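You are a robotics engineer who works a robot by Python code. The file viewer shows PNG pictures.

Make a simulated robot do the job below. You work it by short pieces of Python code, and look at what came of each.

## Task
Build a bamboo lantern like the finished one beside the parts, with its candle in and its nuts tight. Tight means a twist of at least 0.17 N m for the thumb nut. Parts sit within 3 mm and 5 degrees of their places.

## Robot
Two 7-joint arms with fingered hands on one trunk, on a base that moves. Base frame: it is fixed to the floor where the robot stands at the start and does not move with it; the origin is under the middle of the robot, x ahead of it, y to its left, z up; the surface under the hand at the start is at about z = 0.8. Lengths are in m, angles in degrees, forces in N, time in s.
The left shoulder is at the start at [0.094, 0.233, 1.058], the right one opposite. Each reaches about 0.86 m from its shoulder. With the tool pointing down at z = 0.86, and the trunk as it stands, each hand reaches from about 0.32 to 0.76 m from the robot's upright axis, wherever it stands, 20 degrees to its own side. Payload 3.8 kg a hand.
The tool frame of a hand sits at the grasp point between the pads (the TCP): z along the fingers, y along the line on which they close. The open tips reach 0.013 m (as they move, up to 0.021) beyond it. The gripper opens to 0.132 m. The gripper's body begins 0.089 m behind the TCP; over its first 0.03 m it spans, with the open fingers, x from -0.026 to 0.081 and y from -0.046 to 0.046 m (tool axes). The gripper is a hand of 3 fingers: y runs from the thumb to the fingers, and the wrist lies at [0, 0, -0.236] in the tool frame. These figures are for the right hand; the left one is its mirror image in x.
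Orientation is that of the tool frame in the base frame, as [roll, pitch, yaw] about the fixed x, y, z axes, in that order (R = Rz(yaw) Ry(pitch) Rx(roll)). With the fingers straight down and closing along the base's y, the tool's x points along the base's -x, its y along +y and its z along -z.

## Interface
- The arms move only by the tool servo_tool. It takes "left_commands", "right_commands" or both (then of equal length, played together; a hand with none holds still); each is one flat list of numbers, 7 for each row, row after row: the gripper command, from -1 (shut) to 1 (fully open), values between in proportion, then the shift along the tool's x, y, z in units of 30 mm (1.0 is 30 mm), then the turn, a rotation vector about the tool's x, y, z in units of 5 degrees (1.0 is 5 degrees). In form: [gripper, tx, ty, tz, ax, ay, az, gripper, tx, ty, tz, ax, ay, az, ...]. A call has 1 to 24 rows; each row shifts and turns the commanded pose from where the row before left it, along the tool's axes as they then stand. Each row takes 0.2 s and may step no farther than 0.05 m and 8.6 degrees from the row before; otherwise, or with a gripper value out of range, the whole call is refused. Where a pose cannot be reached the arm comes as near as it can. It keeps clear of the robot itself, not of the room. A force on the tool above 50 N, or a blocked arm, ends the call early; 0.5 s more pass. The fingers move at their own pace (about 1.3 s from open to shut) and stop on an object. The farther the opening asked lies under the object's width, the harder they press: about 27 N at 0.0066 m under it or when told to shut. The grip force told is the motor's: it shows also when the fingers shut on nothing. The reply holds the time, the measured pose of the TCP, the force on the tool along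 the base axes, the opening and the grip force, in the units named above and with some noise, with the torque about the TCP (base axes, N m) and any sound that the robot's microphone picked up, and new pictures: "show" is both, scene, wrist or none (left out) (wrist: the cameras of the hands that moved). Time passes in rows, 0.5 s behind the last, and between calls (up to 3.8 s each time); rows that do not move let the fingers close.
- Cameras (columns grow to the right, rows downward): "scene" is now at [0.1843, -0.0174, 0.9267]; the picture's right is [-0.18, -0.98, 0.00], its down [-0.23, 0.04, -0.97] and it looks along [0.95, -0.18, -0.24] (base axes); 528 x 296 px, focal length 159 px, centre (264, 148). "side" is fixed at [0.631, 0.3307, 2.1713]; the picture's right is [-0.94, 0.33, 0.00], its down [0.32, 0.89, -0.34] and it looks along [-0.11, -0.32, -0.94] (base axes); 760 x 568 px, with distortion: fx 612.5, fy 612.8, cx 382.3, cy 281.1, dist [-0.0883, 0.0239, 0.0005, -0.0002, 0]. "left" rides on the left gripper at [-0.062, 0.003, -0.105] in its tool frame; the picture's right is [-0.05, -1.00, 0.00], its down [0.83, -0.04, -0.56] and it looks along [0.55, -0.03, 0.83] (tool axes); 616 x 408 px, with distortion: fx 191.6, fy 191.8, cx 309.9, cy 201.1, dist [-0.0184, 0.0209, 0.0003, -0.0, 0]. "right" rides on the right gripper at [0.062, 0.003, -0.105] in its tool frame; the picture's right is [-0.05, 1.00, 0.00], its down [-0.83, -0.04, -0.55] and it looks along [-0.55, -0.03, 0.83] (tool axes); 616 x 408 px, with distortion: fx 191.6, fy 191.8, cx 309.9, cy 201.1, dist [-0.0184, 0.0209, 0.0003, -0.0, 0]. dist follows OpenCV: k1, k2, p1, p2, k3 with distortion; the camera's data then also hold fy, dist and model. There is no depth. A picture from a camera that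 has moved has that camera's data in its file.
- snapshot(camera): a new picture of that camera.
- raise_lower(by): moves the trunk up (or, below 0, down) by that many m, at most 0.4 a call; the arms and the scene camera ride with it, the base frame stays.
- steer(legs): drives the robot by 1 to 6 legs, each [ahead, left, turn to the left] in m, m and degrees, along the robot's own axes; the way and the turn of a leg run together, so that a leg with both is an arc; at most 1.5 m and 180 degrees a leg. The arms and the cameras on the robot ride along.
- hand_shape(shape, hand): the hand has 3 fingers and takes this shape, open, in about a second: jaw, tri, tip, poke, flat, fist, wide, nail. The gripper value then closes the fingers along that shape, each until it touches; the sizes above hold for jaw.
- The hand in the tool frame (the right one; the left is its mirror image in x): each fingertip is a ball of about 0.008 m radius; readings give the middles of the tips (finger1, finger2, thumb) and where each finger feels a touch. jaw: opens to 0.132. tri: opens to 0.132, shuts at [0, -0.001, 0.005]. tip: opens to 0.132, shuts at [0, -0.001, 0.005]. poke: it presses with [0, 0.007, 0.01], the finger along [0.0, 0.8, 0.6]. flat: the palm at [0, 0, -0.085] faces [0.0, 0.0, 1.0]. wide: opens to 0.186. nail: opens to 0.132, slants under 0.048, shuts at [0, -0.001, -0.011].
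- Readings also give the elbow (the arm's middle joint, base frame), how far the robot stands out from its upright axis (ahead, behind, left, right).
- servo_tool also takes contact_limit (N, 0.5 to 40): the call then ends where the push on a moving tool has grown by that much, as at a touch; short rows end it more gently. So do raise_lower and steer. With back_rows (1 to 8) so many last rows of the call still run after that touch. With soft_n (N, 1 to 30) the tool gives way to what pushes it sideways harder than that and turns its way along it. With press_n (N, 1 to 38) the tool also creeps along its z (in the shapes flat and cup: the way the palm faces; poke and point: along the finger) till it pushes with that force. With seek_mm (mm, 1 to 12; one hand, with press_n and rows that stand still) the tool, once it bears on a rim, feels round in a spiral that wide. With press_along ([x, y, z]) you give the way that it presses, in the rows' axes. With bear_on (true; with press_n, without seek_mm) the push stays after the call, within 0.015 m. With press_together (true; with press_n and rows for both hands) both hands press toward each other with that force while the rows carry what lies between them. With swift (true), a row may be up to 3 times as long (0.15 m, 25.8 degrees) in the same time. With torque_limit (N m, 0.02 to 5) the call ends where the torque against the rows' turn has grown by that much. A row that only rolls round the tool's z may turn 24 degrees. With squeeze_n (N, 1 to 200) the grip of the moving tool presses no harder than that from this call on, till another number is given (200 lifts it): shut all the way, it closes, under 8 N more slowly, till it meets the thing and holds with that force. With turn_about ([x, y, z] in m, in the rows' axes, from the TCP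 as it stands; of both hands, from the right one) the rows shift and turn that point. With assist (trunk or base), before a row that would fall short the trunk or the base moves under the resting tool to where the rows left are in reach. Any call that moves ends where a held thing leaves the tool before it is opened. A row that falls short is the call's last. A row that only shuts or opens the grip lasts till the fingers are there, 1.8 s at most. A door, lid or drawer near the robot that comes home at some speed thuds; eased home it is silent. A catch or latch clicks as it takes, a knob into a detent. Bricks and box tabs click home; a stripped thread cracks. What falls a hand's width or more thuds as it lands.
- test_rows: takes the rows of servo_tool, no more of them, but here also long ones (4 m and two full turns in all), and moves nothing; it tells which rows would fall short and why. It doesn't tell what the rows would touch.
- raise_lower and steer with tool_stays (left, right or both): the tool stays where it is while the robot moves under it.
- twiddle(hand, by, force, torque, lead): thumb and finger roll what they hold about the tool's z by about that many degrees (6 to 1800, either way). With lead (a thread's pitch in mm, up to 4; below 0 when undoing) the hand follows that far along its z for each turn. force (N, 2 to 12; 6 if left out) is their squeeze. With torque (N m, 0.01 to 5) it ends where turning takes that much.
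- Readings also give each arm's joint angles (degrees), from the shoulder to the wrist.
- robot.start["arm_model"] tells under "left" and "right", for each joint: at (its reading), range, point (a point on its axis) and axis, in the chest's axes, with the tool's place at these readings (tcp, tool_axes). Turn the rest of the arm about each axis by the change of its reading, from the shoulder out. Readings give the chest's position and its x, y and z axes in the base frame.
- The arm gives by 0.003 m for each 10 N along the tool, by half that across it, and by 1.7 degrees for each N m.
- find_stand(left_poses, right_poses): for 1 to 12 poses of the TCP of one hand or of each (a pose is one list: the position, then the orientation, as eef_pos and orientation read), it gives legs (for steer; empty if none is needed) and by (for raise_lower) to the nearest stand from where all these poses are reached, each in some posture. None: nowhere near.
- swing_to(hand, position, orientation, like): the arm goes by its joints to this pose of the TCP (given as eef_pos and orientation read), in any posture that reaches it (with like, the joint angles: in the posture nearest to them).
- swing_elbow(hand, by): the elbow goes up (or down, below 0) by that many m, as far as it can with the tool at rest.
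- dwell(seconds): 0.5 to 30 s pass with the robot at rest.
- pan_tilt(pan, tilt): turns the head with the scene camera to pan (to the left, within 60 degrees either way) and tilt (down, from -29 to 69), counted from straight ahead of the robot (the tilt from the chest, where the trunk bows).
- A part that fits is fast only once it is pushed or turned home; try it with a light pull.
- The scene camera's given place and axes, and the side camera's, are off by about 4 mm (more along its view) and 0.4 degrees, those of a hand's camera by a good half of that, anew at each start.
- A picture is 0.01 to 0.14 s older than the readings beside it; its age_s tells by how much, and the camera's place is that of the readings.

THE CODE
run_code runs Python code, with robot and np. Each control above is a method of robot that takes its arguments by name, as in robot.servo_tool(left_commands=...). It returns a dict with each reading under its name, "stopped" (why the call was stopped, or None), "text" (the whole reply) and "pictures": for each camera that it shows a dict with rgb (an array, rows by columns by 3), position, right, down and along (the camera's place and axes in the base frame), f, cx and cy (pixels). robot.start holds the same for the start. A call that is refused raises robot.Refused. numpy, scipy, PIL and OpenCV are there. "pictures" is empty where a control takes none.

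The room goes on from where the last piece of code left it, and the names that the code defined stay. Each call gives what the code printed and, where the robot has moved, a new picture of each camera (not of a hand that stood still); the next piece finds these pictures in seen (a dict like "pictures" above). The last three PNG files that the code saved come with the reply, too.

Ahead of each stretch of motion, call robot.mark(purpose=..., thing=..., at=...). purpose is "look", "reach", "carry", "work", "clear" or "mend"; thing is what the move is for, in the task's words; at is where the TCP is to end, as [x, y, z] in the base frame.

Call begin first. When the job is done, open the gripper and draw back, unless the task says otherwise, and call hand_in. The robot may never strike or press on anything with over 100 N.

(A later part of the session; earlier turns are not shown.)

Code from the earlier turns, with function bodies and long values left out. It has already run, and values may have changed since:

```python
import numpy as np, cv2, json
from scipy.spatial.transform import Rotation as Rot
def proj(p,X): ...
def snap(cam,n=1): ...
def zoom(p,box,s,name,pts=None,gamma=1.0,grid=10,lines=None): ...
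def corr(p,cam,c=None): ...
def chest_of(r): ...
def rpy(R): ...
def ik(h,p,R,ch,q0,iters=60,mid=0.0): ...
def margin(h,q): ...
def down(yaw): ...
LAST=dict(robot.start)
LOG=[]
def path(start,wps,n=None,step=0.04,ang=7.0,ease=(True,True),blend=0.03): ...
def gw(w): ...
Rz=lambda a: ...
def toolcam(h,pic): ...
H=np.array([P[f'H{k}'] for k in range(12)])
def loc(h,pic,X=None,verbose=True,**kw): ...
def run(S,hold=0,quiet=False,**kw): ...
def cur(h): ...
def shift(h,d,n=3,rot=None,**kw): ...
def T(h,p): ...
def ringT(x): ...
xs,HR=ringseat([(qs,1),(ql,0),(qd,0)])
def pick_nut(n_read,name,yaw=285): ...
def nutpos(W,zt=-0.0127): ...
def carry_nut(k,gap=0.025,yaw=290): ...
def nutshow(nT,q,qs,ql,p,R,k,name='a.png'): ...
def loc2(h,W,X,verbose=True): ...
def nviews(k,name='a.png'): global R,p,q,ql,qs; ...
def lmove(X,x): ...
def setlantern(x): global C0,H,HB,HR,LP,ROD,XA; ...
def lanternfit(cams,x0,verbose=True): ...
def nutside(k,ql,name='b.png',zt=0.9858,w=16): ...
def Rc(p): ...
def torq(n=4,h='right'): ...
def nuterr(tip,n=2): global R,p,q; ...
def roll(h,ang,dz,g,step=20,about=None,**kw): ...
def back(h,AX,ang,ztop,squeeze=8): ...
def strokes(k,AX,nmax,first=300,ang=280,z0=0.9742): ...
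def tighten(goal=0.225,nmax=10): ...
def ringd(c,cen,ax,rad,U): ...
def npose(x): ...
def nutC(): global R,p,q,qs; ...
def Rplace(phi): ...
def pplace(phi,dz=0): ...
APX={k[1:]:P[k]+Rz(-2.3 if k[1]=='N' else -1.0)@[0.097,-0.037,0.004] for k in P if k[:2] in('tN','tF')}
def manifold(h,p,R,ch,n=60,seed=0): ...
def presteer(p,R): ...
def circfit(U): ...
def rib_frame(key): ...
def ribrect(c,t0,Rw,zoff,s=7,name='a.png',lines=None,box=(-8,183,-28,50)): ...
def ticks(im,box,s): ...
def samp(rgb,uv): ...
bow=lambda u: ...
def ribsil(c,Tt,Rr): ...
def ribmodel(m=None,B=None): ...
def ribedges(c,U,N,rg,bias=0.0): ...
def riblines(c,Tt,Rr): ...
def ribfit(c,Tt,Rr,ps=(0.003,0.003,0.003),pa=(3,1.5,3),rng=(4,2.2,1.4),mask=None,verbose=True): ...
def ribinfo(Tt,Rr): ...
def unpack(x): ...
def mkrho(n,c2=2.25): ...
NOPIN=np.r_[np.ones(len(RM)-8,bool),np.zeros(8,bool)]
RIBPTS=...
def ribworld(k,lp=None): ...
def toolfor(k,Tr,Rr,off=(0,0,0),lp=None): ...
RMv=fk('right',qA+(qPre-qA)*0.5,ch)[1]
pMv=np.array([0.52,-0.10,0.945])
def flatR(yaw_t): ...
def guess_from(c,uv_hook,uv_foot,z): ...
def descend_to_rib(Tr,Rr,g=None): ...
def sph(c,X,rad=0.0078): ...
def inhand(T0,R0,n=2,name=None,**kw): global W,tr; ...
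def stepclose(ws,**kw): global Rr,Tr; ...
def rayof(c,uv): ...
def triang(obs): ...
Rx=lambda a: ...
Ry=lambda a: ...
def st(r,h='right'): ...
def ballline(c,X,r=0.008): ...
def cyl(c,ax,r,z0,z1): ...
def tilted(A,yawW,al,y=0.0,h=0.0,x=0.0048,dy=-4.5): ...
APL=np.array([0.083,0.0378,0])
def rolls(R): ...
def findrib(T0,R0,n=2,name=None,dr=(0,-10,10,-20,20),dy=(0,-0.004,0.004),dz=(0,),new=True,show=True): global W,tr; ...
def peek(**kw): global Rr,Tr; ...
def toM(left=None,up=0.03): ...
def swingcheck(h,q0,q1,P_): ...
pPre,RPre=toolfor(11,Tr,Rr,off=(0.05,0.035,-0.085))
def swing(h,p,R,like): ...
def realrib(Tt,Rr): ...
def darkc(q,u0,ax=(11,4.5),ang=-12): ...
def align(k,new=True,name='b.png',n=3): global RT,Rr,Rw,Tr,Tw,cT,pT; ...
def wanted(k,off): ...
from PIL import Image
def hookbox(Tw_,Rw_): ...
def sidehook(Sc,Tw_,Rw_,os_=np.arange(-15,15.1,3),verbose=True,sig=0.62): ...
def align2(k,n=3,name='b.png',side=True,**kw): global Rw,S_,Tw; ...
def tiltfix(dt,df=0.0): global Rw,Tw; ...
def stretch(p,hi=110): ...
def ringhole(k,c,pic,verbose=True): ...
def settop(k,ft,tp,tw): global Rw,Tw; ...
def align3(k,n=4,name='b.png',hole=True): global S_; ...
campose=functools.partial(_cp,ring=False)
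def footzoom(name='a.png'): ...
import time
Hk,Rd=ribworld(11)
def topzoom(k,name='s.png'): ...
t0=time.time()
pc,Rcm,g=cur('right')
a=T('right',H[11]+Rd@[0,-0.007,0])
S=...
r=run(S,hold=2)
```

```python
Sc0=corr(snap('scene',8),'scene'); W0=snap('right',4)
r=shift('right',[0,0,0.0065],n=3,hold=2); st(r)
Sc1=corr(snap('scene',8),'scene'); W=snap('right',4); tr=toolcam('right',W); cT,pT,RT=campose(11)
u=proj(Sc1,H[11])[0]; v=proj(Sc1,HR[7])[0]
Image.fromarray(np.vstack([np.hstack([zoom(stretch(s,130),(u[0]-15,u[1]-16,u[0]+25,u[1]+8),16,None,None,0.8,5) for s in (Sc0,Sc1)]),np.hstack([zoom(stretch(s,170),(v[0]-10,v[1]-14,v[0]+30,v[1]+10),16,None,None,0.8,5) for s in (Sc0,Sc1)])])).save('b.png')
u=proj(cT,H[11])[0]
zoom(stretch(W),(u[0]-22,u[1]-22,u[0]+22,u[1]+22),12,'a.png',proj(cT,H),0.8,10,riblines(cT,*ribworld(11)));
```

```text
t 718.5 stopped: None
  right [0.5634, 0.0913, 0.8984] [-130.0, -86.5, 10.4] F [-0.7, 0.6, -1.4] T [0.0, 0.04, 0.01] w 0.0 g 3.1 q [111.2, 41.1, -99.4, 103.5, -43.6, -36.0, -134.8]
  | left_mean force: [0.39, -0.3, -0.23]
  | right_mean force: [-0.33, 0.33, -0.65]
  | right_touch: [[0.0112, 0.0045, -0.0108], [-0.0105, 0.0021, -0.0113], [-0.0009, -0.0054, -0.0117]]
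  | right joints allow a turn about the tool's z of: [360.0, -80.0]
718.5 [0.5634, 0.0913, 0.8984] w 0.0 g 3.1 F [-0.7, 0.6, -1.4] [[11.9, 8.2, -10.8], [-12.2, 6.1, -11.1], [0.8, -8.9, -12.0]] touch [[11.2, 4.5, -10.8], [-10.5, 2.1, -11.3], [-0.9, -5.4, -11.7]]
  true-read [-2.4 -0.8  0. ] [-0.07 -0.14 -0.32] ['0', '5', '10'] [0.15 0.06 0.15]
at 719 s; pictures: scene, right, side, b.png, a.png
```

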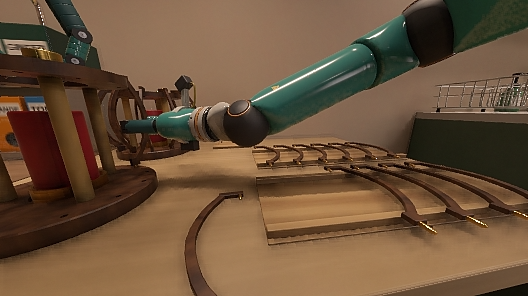

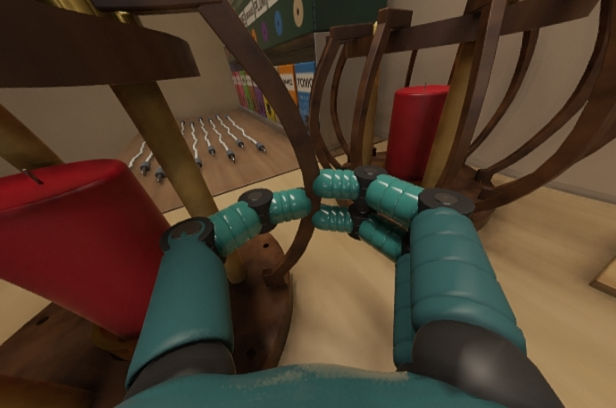

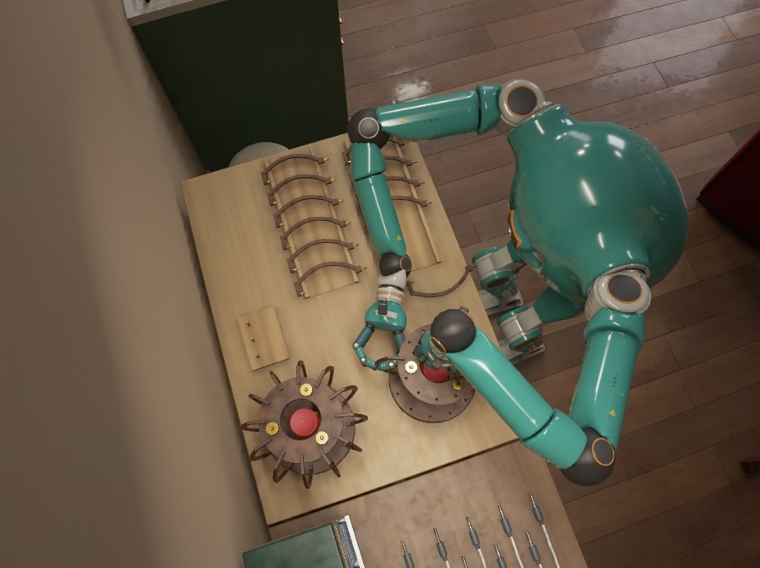

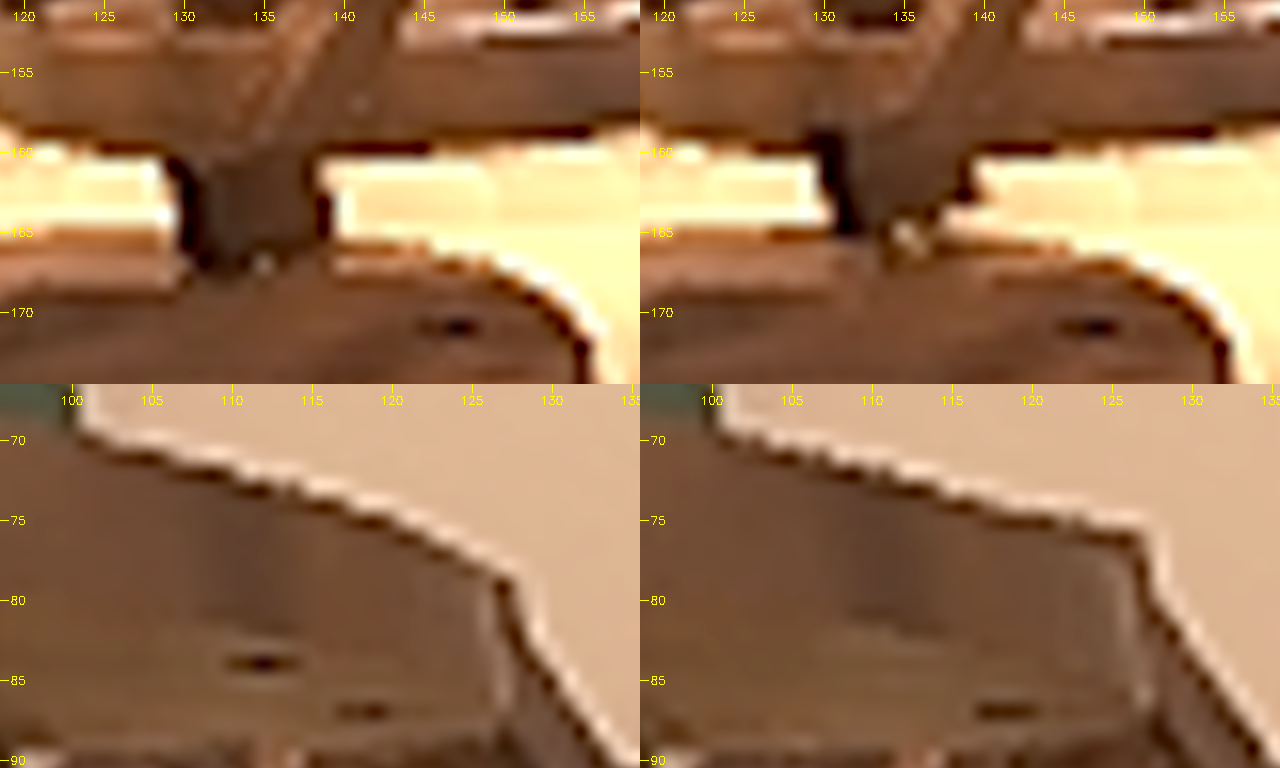

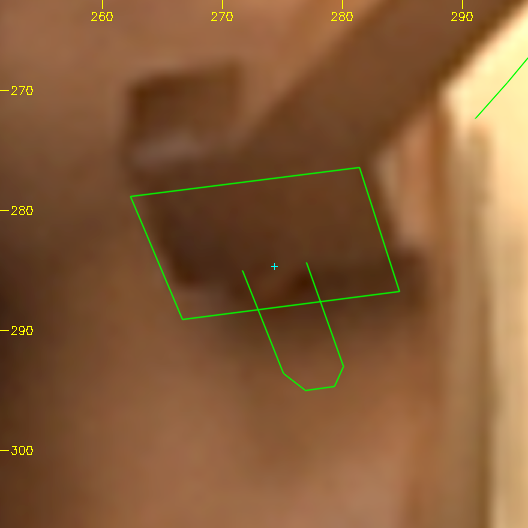

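```python
W=snap('right',10)
Image.fromarray(zoom(stretch(W,120),(315,0,545,270),4.5,None,None,0.75,20)).save('a.png')
Sc1=corr(snap('scene',12),'scene')
Image.fromarray(zoom(stretch(Sc1,120),(110,130,200,165),14,None,None,0.75,10)).save('b.png')
```

```text
at 719 s; pictures: a.png, b.png
```

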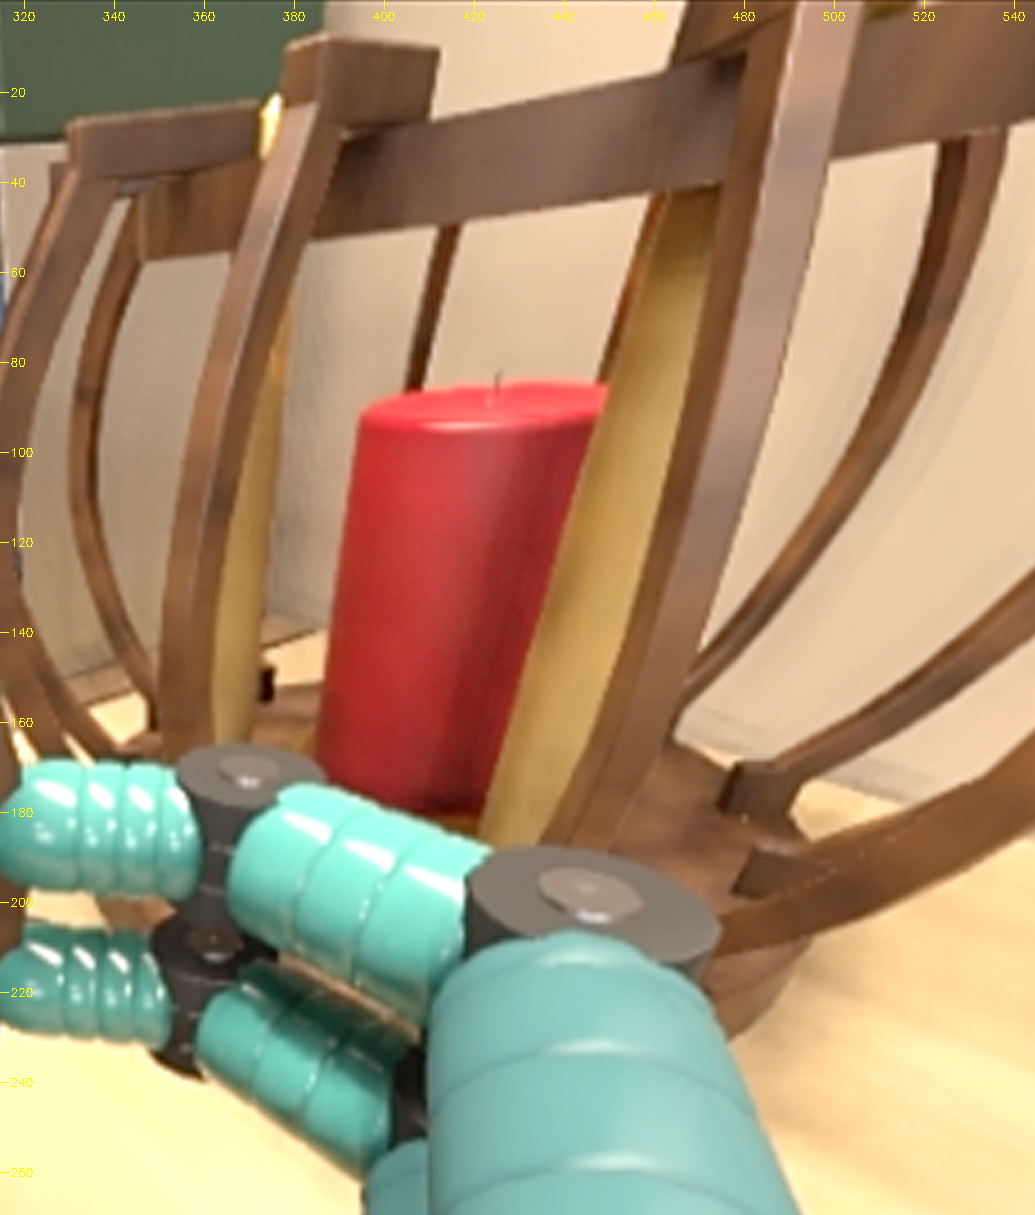

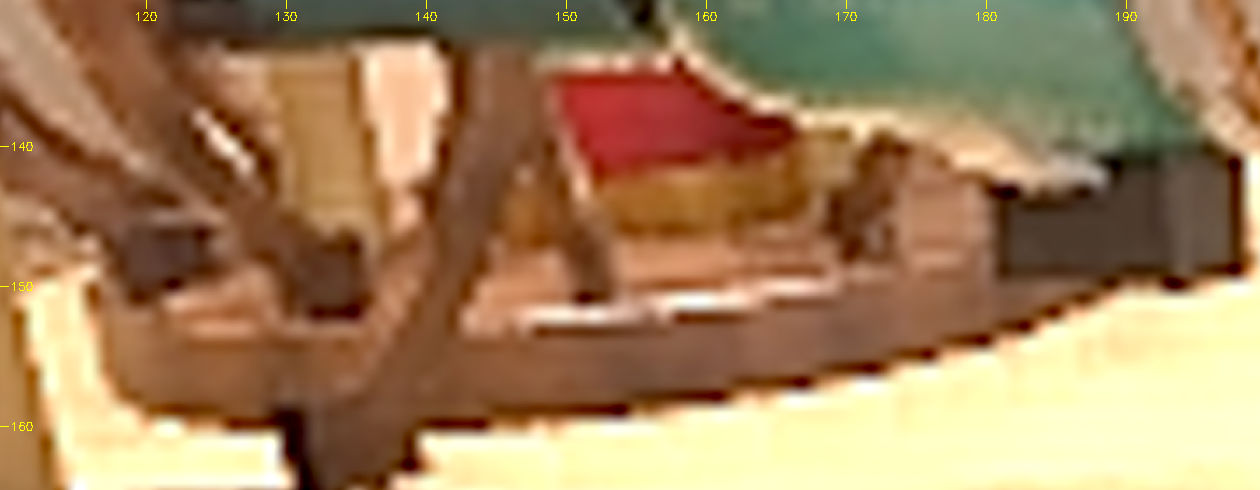

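```python
pc,Rcm,g=cur('right'); pL,RL,gL=cur('left'); pL0,RL0=pL.copy(),RL.copy()
thumb=np.array(LAST['left_fingertips'][2]); tgt=H[11]+Rd@[0.1503+0.0079+0.008,-0.006,0]
pP=T('left',tgt-RL@thumb); print(pL,pP)
robot.mark(purpose='work',thing='rib',at=[float(x) for x in pP])
S={'right':[(pc+[0,0,-0.003],Rcm,g),(pc+[0,0,-0.005],Rcm,g),(pc+[0,0,-0.005],Rcm,gw(0.008)),(pc+[0,0,-0.005],Rcm,gw(0.014)),(pc+[0,0,-0.005],Rcm,gw(0.018))]}
SL=path(cur('left'),[(np.r_[pL[:2],1.006],RL,gL),(np.r_[pP[:2],1.006],RL,gL),(pP+[0,0,0.004],RL,gL)],step=0.025,blend=0.012)
S['right']+=[S['right'][-1]]*(len(SL)-5); S['left']=SL
r=run(S); st(r)
Sc0=corr(snap('scene',10),'scene'); S_=corr(snap('side',4),'side'); topzoom(11)
L_=snap('left',2); Image.fromarray(zoom(L_,(150,60,450,330),3,None,None,0.7,50)).save('a.png')
```

```text
[0.4438 0.1311 0.9776] [0.5294 0.086  0.9926]
t 720.6 stopped: None
  right [0.5615, 0.0908, 0.8927] [-130.3, -86.7, 10.7] F [0.1, 0.2, -0.2] T [0.01, 0.0, -0.01] w 0.0172 g 0.1 q [109.8, 40.4, -99.4, 102.6, -45.1, -36.1, -134.3]
  left [0.5285, 0.085, 0.9975] [-179.9, -0.1, 40.7] F [-0.4, 0.6, 0.3] T [-0.04, 0.0, -0.06] w 0.0181 g 0.1 q [123.0, 63.5, -65.9, 92.7, -75.4, 105.1, -169.4]
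  | left joints allow a turn about the tool's z of: [0.0, -350.0]
  | right joints allow a turn about the tool's z of: [360.0, -80.0]
720.6 [0.5615, 0.0908, 0.8927] w 0.0172 g 0.1 F [0.1, 0.2, -0.2] [[11.6, 16.8, -11.4], [-12.3, 17.0, -10.4], [-0.4, -17.9, -12.4]] touch None
at 721 s; pictures: scene, right, left, side, s.png, a.png
```

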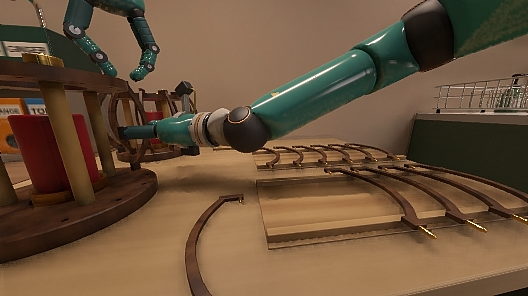

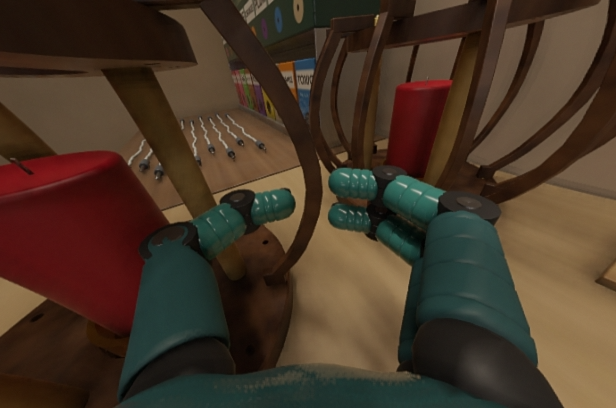

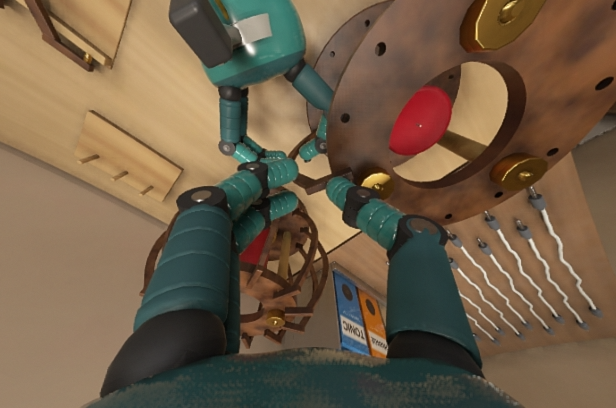

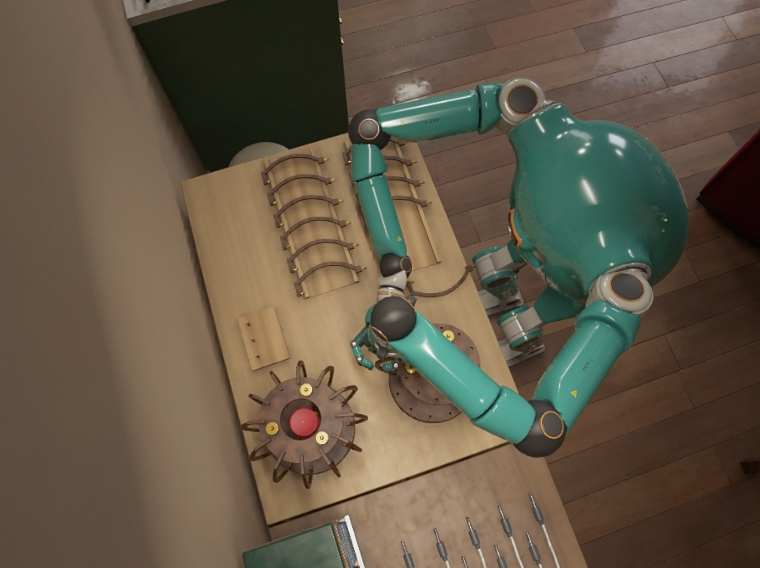

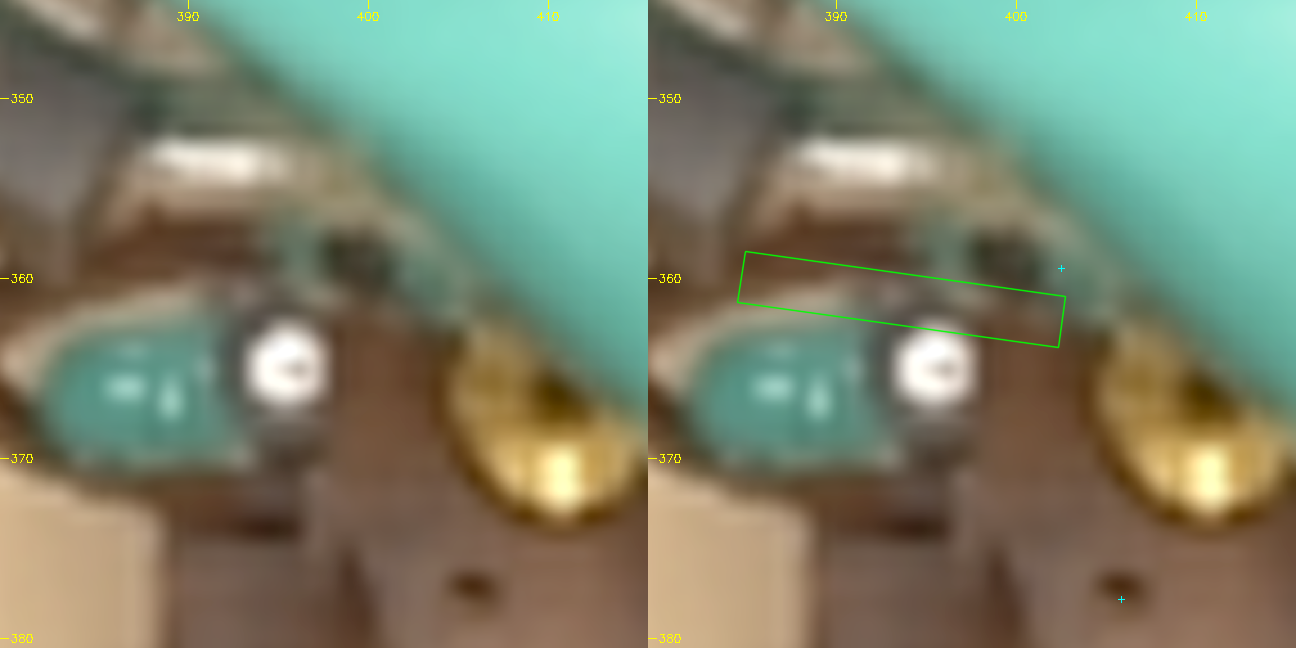

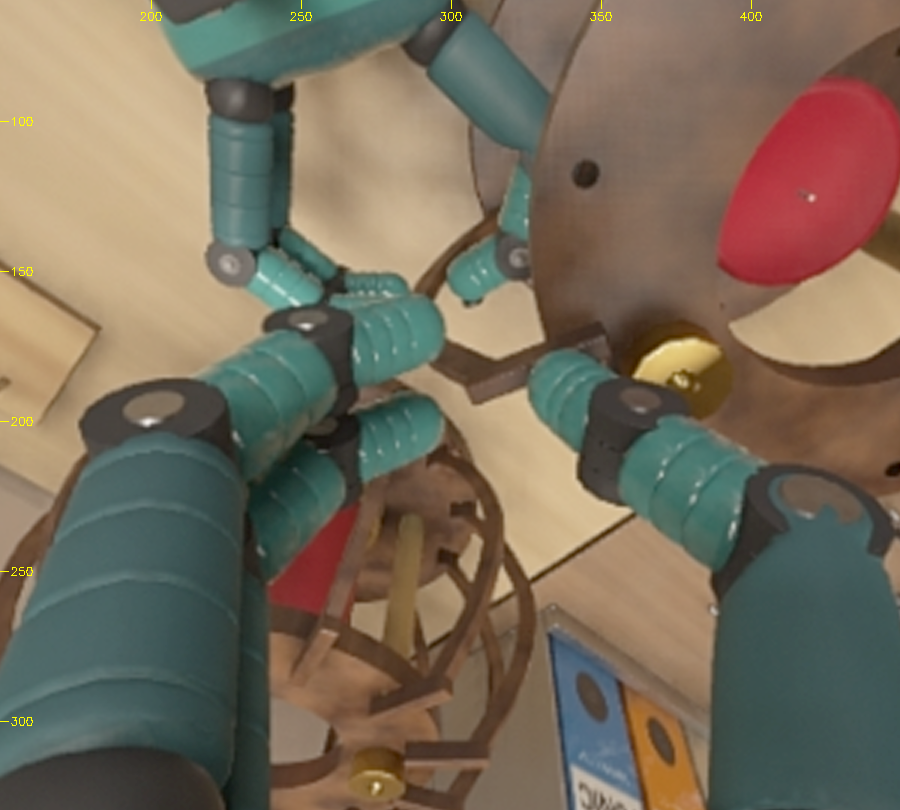

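```python
q,pt,Rt=loc('left',L_,HR[:12]); th=pt+Rt@np.array(LAST['left_fingertips'][2]); e=Rd.T@(th-H[11]); print(e*1e3)
Sc0=corr(snap('scene',10),'scene'); W0=snap('right',4)
d=-Rd[:,2]*np.clip(e[2],-0.002,0.002)
pL,RL,gL=cur('left')
S={'left':[(pL+d+[0,0,-z*1e-3],RL,gL) for z in (2,4,5.5,7,8.5,10,11.5)]}
t0=time.time(); r=run(S,contact_limit=11); print('wall',time.time()-t0); st(r,'left')
Sc1=corr(snap('scene',10),'scene'); W=snap('right',4)
u=proj(Sc1,H[11])[0]; v=proj(Sc1,HR[7])[0]
def gapview(pics,name='b.png'):
    rows=[]
    for X,hi,b in ((H[11],130,(-15,-12,15,6)),(HR[7],170,(5,-12,35,6))):
        rows.append(np.hstack([zoom(stretch(s,hi),np.tile(proj(s,X)[0],2)+b,16,None,None,0.8,5)[:280,:470] for s in pics]))
    Image.fromarray(np.vstack(rows)).save(name)
gapview([Sc0,Sc1])
Image.fromarray(np.hstack([zoom(stretch(w_),(252,260,296,300),12,None,None,0.8,10) for w_ in (W0,W)])).save('a.png')
```

```text
left true-read [-1.5 -1.7 -1.2] [ 0.23 -0.01  0.1 ] n 6 maxres 0.4
[169.1995  -5.5857  -0.5877]
t 722.2 stopped: stopped in row 5 (left hand): the force on the tool changed by as much as was asked; the commanded pose now lies on the row's line, as far along as the tool got
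  left [0.5288, 0.0855, 0.9984] [-179.9, -0.1, 40.7] F [-1.5, -0.2, 3.7] T [0.1, 0.06, -0.04] w 0.0169 g 0.0 q [122.9, 63.4, -65.7, 92.5, -75.6, 105.2, -169.6]
  | left_touch: [-, -, [-0.0015, -0.0212, 0.0154]]
  | left joints allow a turn about the tool's z of: [0.0, -350.0]
  | stopped in row 5 (left hand): the force on the tool changed by as much as was asked; the commanded pose now lies on the row's line, as far along as the tool got
wall 2.3735129833221436
722.2 [0.5288, 0.0855, 0.9984] w 0.0169 g 0.0 F [-1.5, -0.2, 3.7] [[-12.7, 16.8, 4.1], [11.9, 16.5, 4.8], [0.3, -17.7, 4.1]] touch [None, None, [-1.5, -21.2, 15.4]]
at 722 s; pictures: scene, side, b.png, a.png
```

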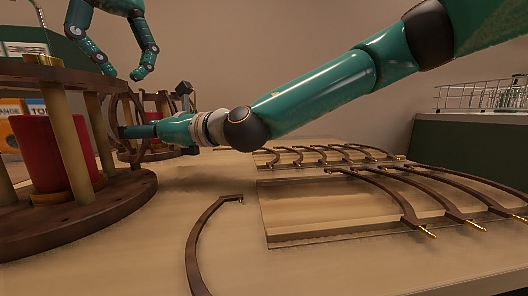

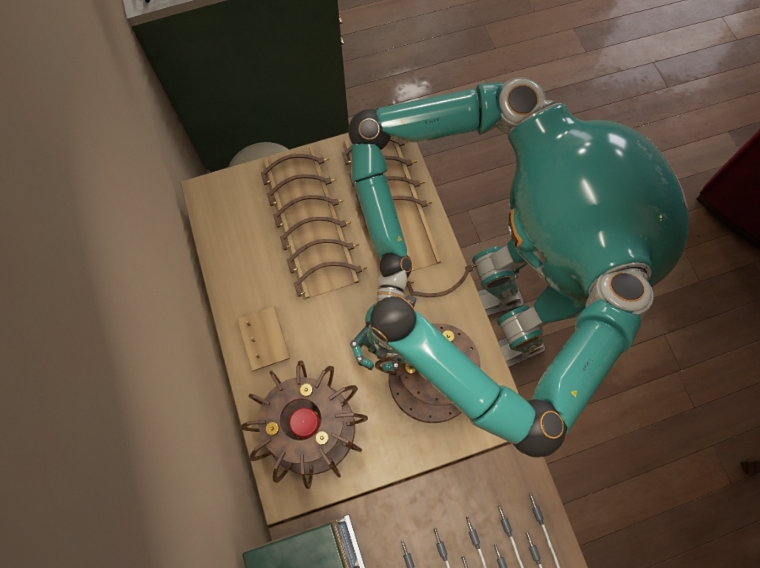

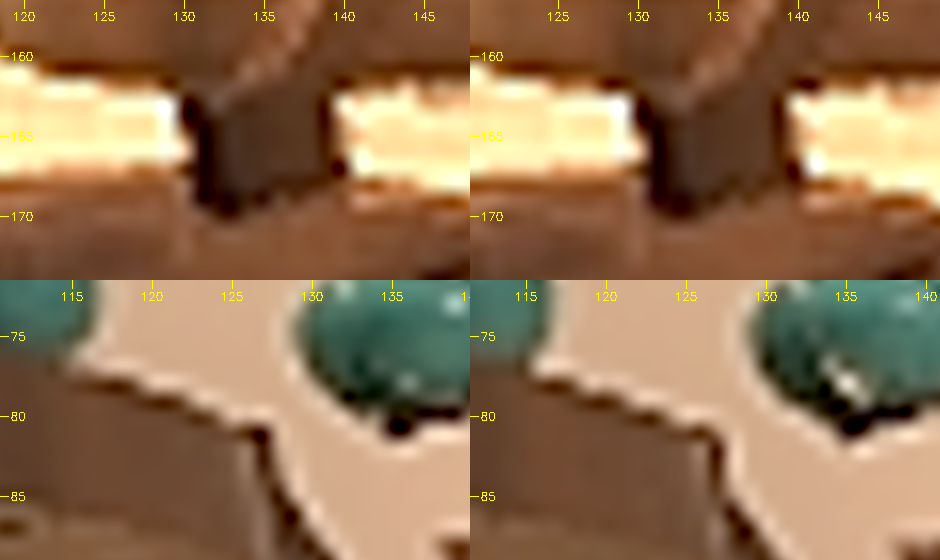

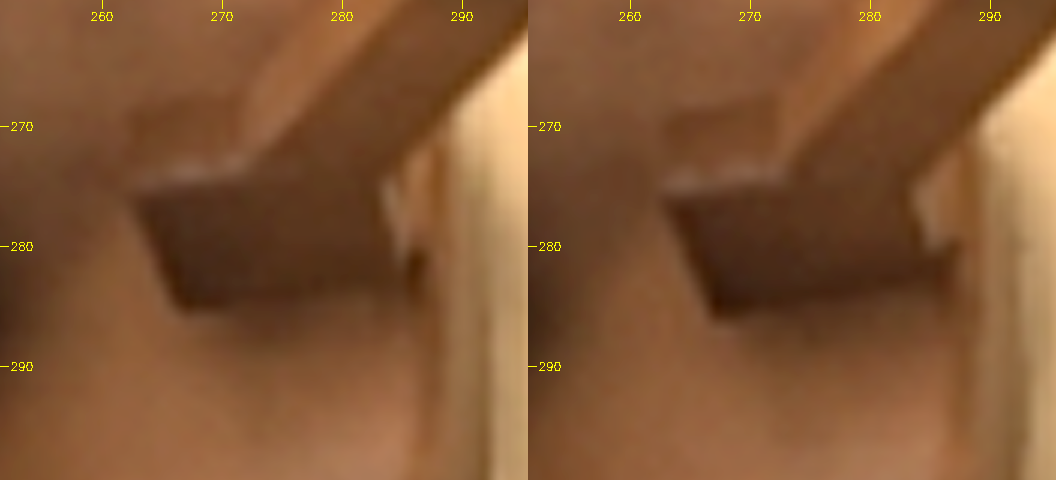

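```python
pL,RL,gL=cur('left'); pc,Rcm,g=cur('right')
robot.mark(purpose='work',thing='rib',at=[float(x) for x in pc+[0,0,0.004]])
SL=path(cur('left'),[(np.r_[pL[:2],1.009],RL,gL),(np.r_[pL0[:2],1.009],RL,gL),(pL0,RL0,gL)],step=0.028,blend=0.012); n=len(SL)
SR=[(pc,Rcm,g)]*(n-4)+[(pc,Rcm,gw(w)) for w in (0.014,0.011,0.008,0.005,0.001,0.001,0.001)]+[(pc+[0,0,z],Rcm,gw(0.001)) for z in (0.002,0.004,0.005,0.005,0.005)]
r=run({'left':SL+[SL[-1]]*(len(SR)-n),'right':SR}); st(r)
Sc2=corr(snap('scene',10),'scene'); gapview([Sc0,Sc1,Sc2])
```

```text
t 726.1 stopped: None
  left [0.4439, 0.1289, 0.9793] [-180.0, -0.1, 40.7] F [-0.2, -0.1, 0.2] T [0.01, 0.04, -0.01] w 0.0174 g 0.0 q [119.0, 78.9, -62.8, 115.5, -69.6, 101.4, -162.2]
  right [0.5621, 0.0901, 0.899] [-129.8, -86.6, 10.2] F [0.7, -0.1, -0.6] T [0.04, 0.02, 0.03] w 0.0063 g 3.9 q [110.8, 41.0, -99.3, 103.4, -43.9, -36.0, -134.8]
  | left_mean force: [-0.02, 0.38, 0.26]
  | right_mean force: [-0.19, -0.24, -0.42]
  | right_touch: [[0.0099, 0.0043, -0.0118], [-0.0106, 0.0025, -0.012], [-0.002, -0.0055, -0.0112]]
  | left joints allow a turn about the tool's z of: [10.0, -340.0]
  | right joints allow a turn about the tool's z of: [360.0, -80.0]
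726.1 [0.5621, 0.0901, 0.899] w 0.0063 g 3.9 F [0.7, -0.1, -0.6] [[12.1, 11.2, -10.8], [-11.5, 10.1, -11.0], [-0.1, -12.3, -12.1]] touch [[9.9, 4.3, -11.8], [-10.6, 2.5, -12.0], [-2.0, -5.5, -11.2]]
at 726 s; pictures: scene, right, left, side, b.png
```

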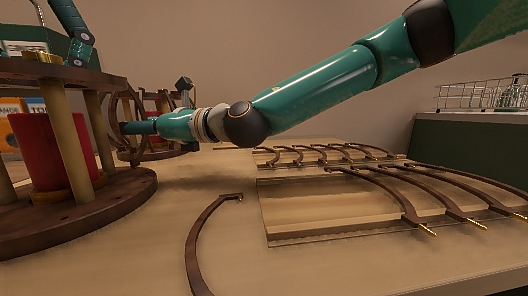

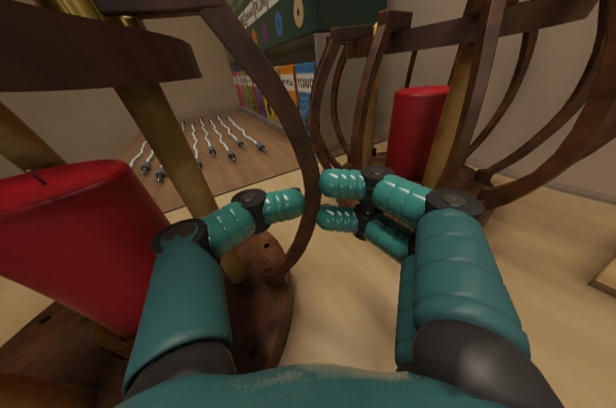

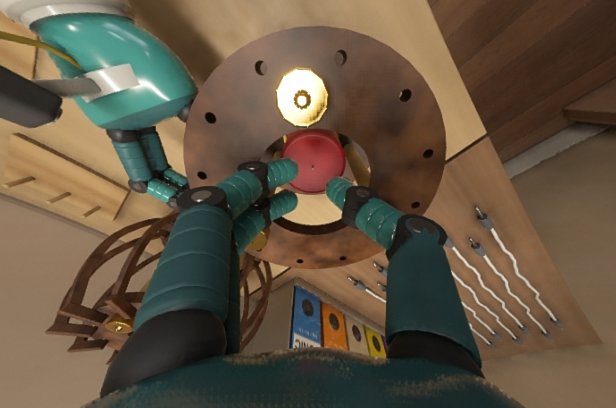

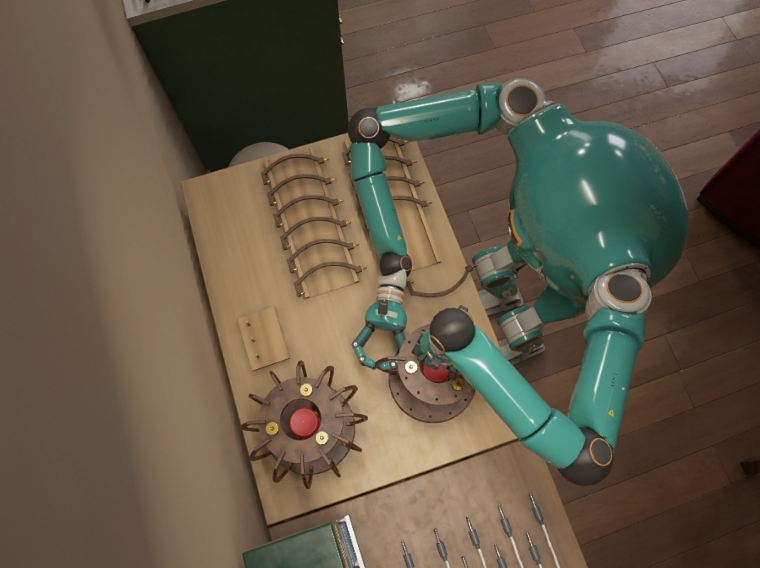

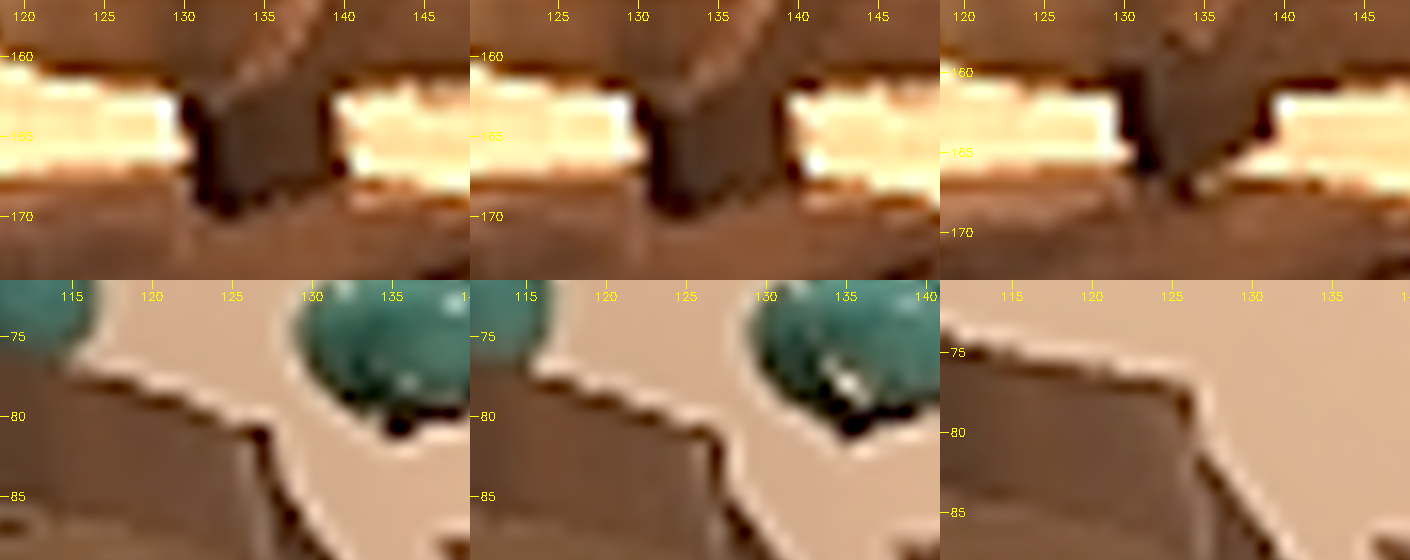

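```python
for r in LOG[-24:-8]:
    if 'right_eef_pos' in r: print(r['clock'],r['right_eef_pos'],r['right_orientation'],r['right_joint angles'],r['right_gripper_width'],r['right_finger_force'])
print(pMv,rpy(RMv),pPre,rpy(RPre)); print({k:np.round(v,4).tolist() for k,v in APX.items()})
print([ (j['range']) for j in robot.start['arm_model']['right']['joints']] if 'joints' in robot.start['arm_model']['right'] else robot.start['arm_model']['right'])
```

```text
691.9 [0.4015, -0.2439, 0.8085] [-160.0, -0.1, 22.1] [99.3, 83.2, -74.1, 125.5, -74.8, 66.1, -50.5] 0.0003 0.3
693.6 [0.4005, -0.2446, 0.8088] [-160.1, -0.2, 22.1] [99.4, 83.3, -74.0, 125.7, -74.8, 66.2, -50.4] 0.0174 0.0
694.6 [0.4037, -0.2446, 0.8016] [178.2, 0.1, 22.4] [107.6, 71.4, -78.9, 130.2, -91.6, 82.6, -28.6] 0.0187 0.1
696.8 [0.4048, -0.2453, 0.8039] [178.3, 0.2, 22.5] [107.8, 71.5, -78.7, 130.2, -91.1, 82.8, -28.8] 0.0075 5.2
697.3 [0.4048, -0.2453, 0.8039] [178.3, 0.2, 22.5] [107.8, 71.5, -78.7, 130.2, -91.1, 82.8, -28.8] 0.0065 4.8
697.8 [0.4048, -0.2453, 0.8039] [178.3, 0.2, 22.5] [107.8, 71.5, -78.7, 130.2, -91.1, 82.8, -28.8] 0.0054 4.7
699.2 [0.4028, -0.2467, 0.8341] [178.3, 0.2, 22.5] [112.7, 73.4, -77.7, 130.6, -85.7, 84.5, -29.7] 0.0054 5.0
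701.9 [0.5183, -0.0984, 0.9444] [-146.5, -34.5, 29.8] [102.7, 69.8, -59.4, 111.8, -73.2, 51.4, -67.8] 0.0054 5.2
704.3 [0.5584, -0.0016, 0.951] [-95.6, -85.7, -23.5] [111.3, 59.8, -96.3, 116.2, -50.8, -30.2, -127.5] 0.0053 5.2
705.9 [0.5651, 0.0917, 0.9239] [-95.5, -85.5, -24.5] [112.6, 42.3, -97.7, 105.1, -41.6, -36.4, -134.1] 0.0053 4.7
707.1 [0.5608, 0.089, 0.9186] [-96.0, -85.7, -17.1] [107.7, 43.9, -92.3, 101.4, -56.9, -25.1, -124.1] 0.0045 5.0
708.0 [0.5605, 0.0898, 0.9167] [-121.9, -86.3, 6.8] [110.9, 43.8, -95.9, 103.2, -49.6, -28.5, -129.5] 0.0039 5.1
709.2 [0.5612, 0.0914, 0.9198] [-106.1, -86.9, -8.8] [110.2, 43.5, -95.1, 102.8, -51.0, -28.9, -129.1] 0.0038 5.2
710.6 [0.5594, 0.091, 0.9116] [-106.1, -87.0, -8.8] [109.1, 43.1, -94.9, 102.2, -52.3, -28.8, -128.8] 0.002 3.6
711.3 [0.5608, 0.092, 0.9188] [-106.5, -87.0, -8.7] [109.9, 43.3, -95.0, 102.6, -51.3, -28.8, -129.1] 0.0021 3.2
712.5 [0.5613, 0.0933, 0.9119] [-106.1, -87.2, -8.9] [109.1, 42.8, -94.8, 101.9, -52.3, -28.7, -128.8] 0.0018 4.8
[ 0.52  -0.1    0.945] [-146.563   -34.6674   30.0714] [ 0.556  -0.0027  0.9516] [-93.6351 -85.719  -25.4028]
{'F0': [0.5916, -0.2044, 0.8217], 'F1': [0.59, -0.2666, 0.8217], 'F2': [0.5889, -0.3283, 0.8217], 'F3': [0.5876, -0.3902, 0.8217], 'F4': [0.5871, -0.4524, 0.8218], 'F5': [0.586, -0.5148, 0.8217], 'N0': [0.3842, -0.1874, 0.8217], 'N1': [0.3815, -0.249, 0.8217], 'N2': [0.3792, -0.3119, 0.8218], 'N3': [0.377, -0.374, 0.8218], 'N4': [0.3744, -0.4356, 0.8218], 'N5': [0.3718, -0.4968, 0.8217]}
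{'at': [37.61, 130.08, 32.67, 107.23, -38.68, 108.76, 136.1], 'range': [[-66.0, 170.0], [-23.0, 147.0], [-147.0, 147.0], [2.0, 144.0], [-164.0, 164.0], [-115.0, 115.0], [-172.0, 172.0]], 'point': [[0.02, -0.1739, 0.0], [0.0325, -0.2417, 0.004], [0.0095, -0.318, 0.0589], [-0.0333, -0.4822, 0.2106], [0.0029, -0.4354, 0.2909], [0.0874, -0.2975, 0.4125], [0.1142, -0.2975, 0.3644]], 'axis': [[0.0, -0.9553, 0.2955], [-0.7922, -0.1803, -0.583], [-0.2374, -0.789, 0.5667], [-0.9008, 0.3971, 0.1755], [0.4175, 0.6815, 0.601], [-0.6289, 0.6941, -0.3503], [0.4868, 0.0001, -0.8735]], 'slides': [False, False, False, False, False, False, False], 'tcp': [0.2024, -0.2975, 0.206], 'tool_axes': [[-0.8735, 0.001, -0.4868], [0.0008, 1.0, 0.0006], [0.4868, 0.0001, -0.8735]]}
at 726 s; pictures: none, as the robot has not moved
```

```python
S_=corr(snap('side',6),'side')
RW={}
for nm in ['F0','F1','F2','F3','F4','F5','N2','N3','N4','N5']:
    yaw=-1.0 if nm[0]=='F' else -2.3; R0=down(yaw); A=np.array(APX[nm]); 
    best=None
    for dx,dy in ([(0,0)] if nm[0]=='F' else [(0,0),(0.004,0),(-0.004,0),(0,0.005),(0,-0.005),(0.005,0.005),(0.005,-0.005)]):
        T1,R1=ribfit(S_,A+[dx,dy,0]-R0@APL,R0,ps=(0.004,0.004,0.0003),pa=(0.3,0.3,3),rng=(2.5,1.5,1.0),mask=NOPIN,verbose=False)
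        sc=ribfit.info[0]-60*ribfit.info[1]
        if best is None or sc>best[0]: best=(sc,T1,R1,ribfit.info)
    _,T1,R1,inf=best; RW[nm]=(T1,R1); print(nm,((T1+R1@APL-A)*1e3).round(1),'yaw %.1f'%np.degrees(np.arctan2(R1[1,0],R1[0,0])),inf)
zoom(S_,(240,120,490,310),5,'s.png',None,0.9,20,sum([riblines(S_,*RW[n]) for n in RW],[]));
print(down(0))
```

```text
F0 [ 0.2 -0.2  0. ] yaw -1.1 (np.int64(139), np.float64(0.0815619267391953))
F1 [0.8 0.1 0. ] yaw -1.1 (np.int64(139), np.float64(0.11499736600758029))
F2 [ 0.5 -0.1  0. ] yaw -1.1 (np.int64(144), np.float64(0.12226136624317846))
F3 [ 0.6 -0.1  0. ] yaw -1.1 (np.int64(137), np.float64(0.10908811602578251))
F4 [0.  0.3 0. ] yaw -1.1 (np.int64(138), np.float64(0.13231652577581687))
F5 [-0.2  0.6 -0. ] yaw -1.0 (np.int64(143), np.float64(0.0624073465892008))
N2 [ 4.7 -4.1  0. ] yaw -3.4 (np.int64(67), np.float64(0.0837189944697024))
N3 [ 4.1  0.9 -0. ] yaw -2.8 (np.int64(71), np.float64(0.13801505720683388))
N4 [4.8 1.1 0. ] yaw -2.1 (np.int64(63), np.float64(0.06883213365568425))
N5 [ 3.7  0.  -0. ] yaw -2.3 (np.int64(67), np.float64(0.14783939711072638))
[[ 1.  0.  0.]
 [ 0. -1. -0.]
 [ 0.  0. -1.]]
at 726 s; pictures: s.png
```

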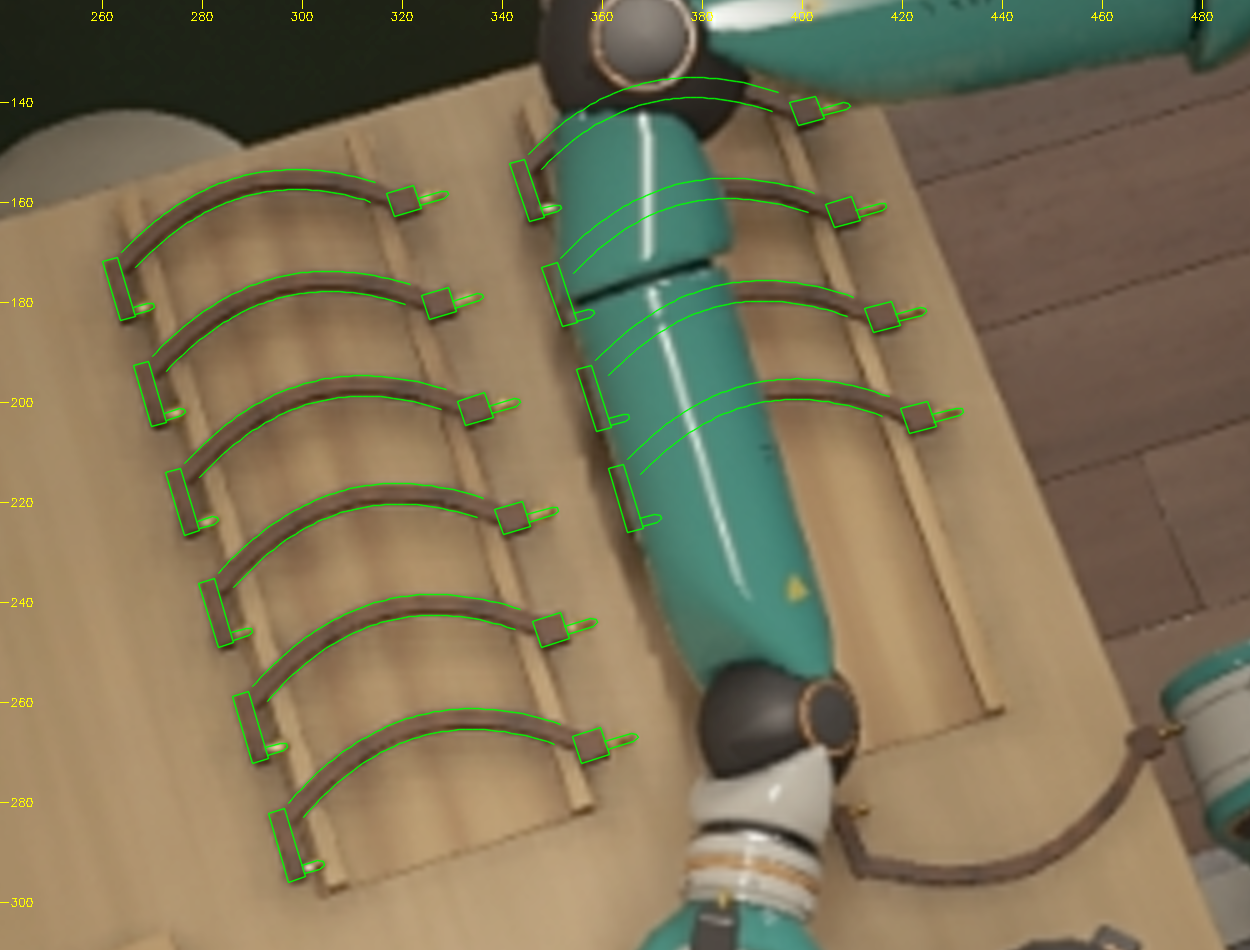

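```python
HANDPTS=np.array([[x,y,z] for x in (-0.021,0.021) for y,z in ((0.017,-0.003),(0.052,-0.012),(0.06,-0.03))]+[[0,-0.018,-0.003],[0,-0.052,-0.015],[0,-0.062,-0.035]]+[[x,y,z] for x in (-0.028,0.028) for y in (-0.046,0.046) for z in (-0.089,-0.13)]+[[0.085,0,-0.1],[0.085,0,-0.13],[-0.055,0,-0.15],[-0.055,0,-0.19],[-0.045,0,-0.236],[0,-0.045,-0.236]])
TrN,RrN=np.array([-0.0806,-0.033,-0.0094]),Rot.from_euler('XYZ',[0.8,1.8,-3.6],degrees=True).as_matrix()
def graspof(nm,h=0.0):
    T1,R1=RW[nm]; A=T('right',T1+R1@APL); yaw=np.degrees(np.arctan2(R1[1,0],R1[0,0]))
    return tilted(A+[0,0,-0.0028*0],yaw,-2,h=h)
print(graspof('F0')[0], 'N1 would be', tilted(T('right',APX['N1']),0,-2,h=-0.001)[0])
ch=chest_of(LAST)
pPre,RPre=toolfor(11,TrN,RrN,off=(0.05,0.035,-0.085)); qPre,e,_=ik('right',T('right',pPre),RPre,ch,[112,60,-97,115,-54,-30,-124]); print(qPre.round(0),e)
QG={}
for nm in RW:
    p,R=graspof(nm); q,e,pts=ik('right',p+[0,0,0.06],R,ch,[108,70,-78,120,-85,84,-20],mid=0.05); q2,e2,_=ik('right',p-[0,0,0.007],R,ch,q); QG[nm]=q
    a=swingcheck('right',q,qPre,HANDPTS); b=swingcheck('right',q,qPre,TrN+RIBPTS@RrN.T)
    print(nm,q.round(0),round(e,4),round(e2,4),'margin',round(margin('right',q2)),'hand',a.min(1),'rib',b.min(1),b[0])
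```

```text
[ 0.59   -0.2028  0.8115] N1 would be [ 0.3797 -0.2474  0.8105]
[ 111.   60.  -96.  114.  -58.  -25. -121.] 3.106623177463502e-05
F0 [122.  52. -84.  81. -80.  88. -30.] 0.0 0.0001 margin 33 hand [0.829 0.132 0.207] rib [0.823 0.126 0.19 ] [0.879 0.86  0.844 0.831 0.824 0.823 0.829 0.841 0.857]
F1 [120.  60. -83.  84. -80.  88. -35.] 0.0 0.0001 margin 33 hand [0.83  0.138 0.215] rib [0.822 0.133 0.207] [0.879 0.859 0.841 0.829 0.822 0.822 0.829 0.841 0.857]
F2 [117.  68. -83.  86. -81.  88. -41.] 0.0 0.0001 margin 34 hand [0.831 0.138 0.22 ] rib [0.819 0.133 0.219] [0.879 0.857 0.838 0.825 0.819 0.819 0.827 0.84  0.857]
F3 [115.  74. -82.  85. -81.  89. -49.] 0.0 0.0001 margin 34 hand [0.833 0.138 0.223] rib [0.814 0.133 0.226] [0.879 0.854 0.835 0.821 0.814 0.816 0.825 0.839 0.857]
F4 [112.  79. -81.  81. -81.  89. -57.] 0.0 0.0001 margin 34 hand [0.834 0.138 0.224] rib [0.809 0.133 0.229] [0.879 0.852 0.83  0.816 0.809 0.812 0.822 0.838 0.857]
F5 [110.  83. -80.  75. -81.  89. -67.] 0.0 0.0001 margin 35 hand [0.834 0.138 0.225] rib [0.803 0.133 0.233] [0.879 0.849 0.825 0.81  0.803 0.806 0.818 0.836 0.857]
N2 [113.  89. -75. 135. -79.  86. -10.] 0.0 0.0001 margin 8 hand [0.845 0.136 0.225] rib [0.855 0.13  0.238] [0.879 0.871 0.87  0.868 0.863 0.858 0.856 0.855 0.857]
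N3 [107. 100. -72. 135. -79.  85. -22.] 0.0 0.0001 margin 9 hand [0.845 0.138 0.225] rib [0.852 0.133 0.238] [0.879 0.871 0.865 0.859 0.855 0.852 0.852 0.853 0.857]
N4 [102. 110. -71. 132. -78.  83. -36.] 0.0 0.0001 margin 12 hand [0.842 0.138 0.225] rib [0.842 0.133 0.238] [0.879 0.865 0.854 0.846 0.842 0.842 0.845 0.85  0.857]
N5 [ 98. 118. -72. 126. -77.  80. -50.] 0.0 0.0001 margin 17 hand [0.837 0.138 0.225] rib [0.827 0.133 0.238] [0.879 0.857 0.841 0.831 0.827 0.83  0.836 0.846 0.857]
at 726 s; pictures: none, as the robot has not moved
```

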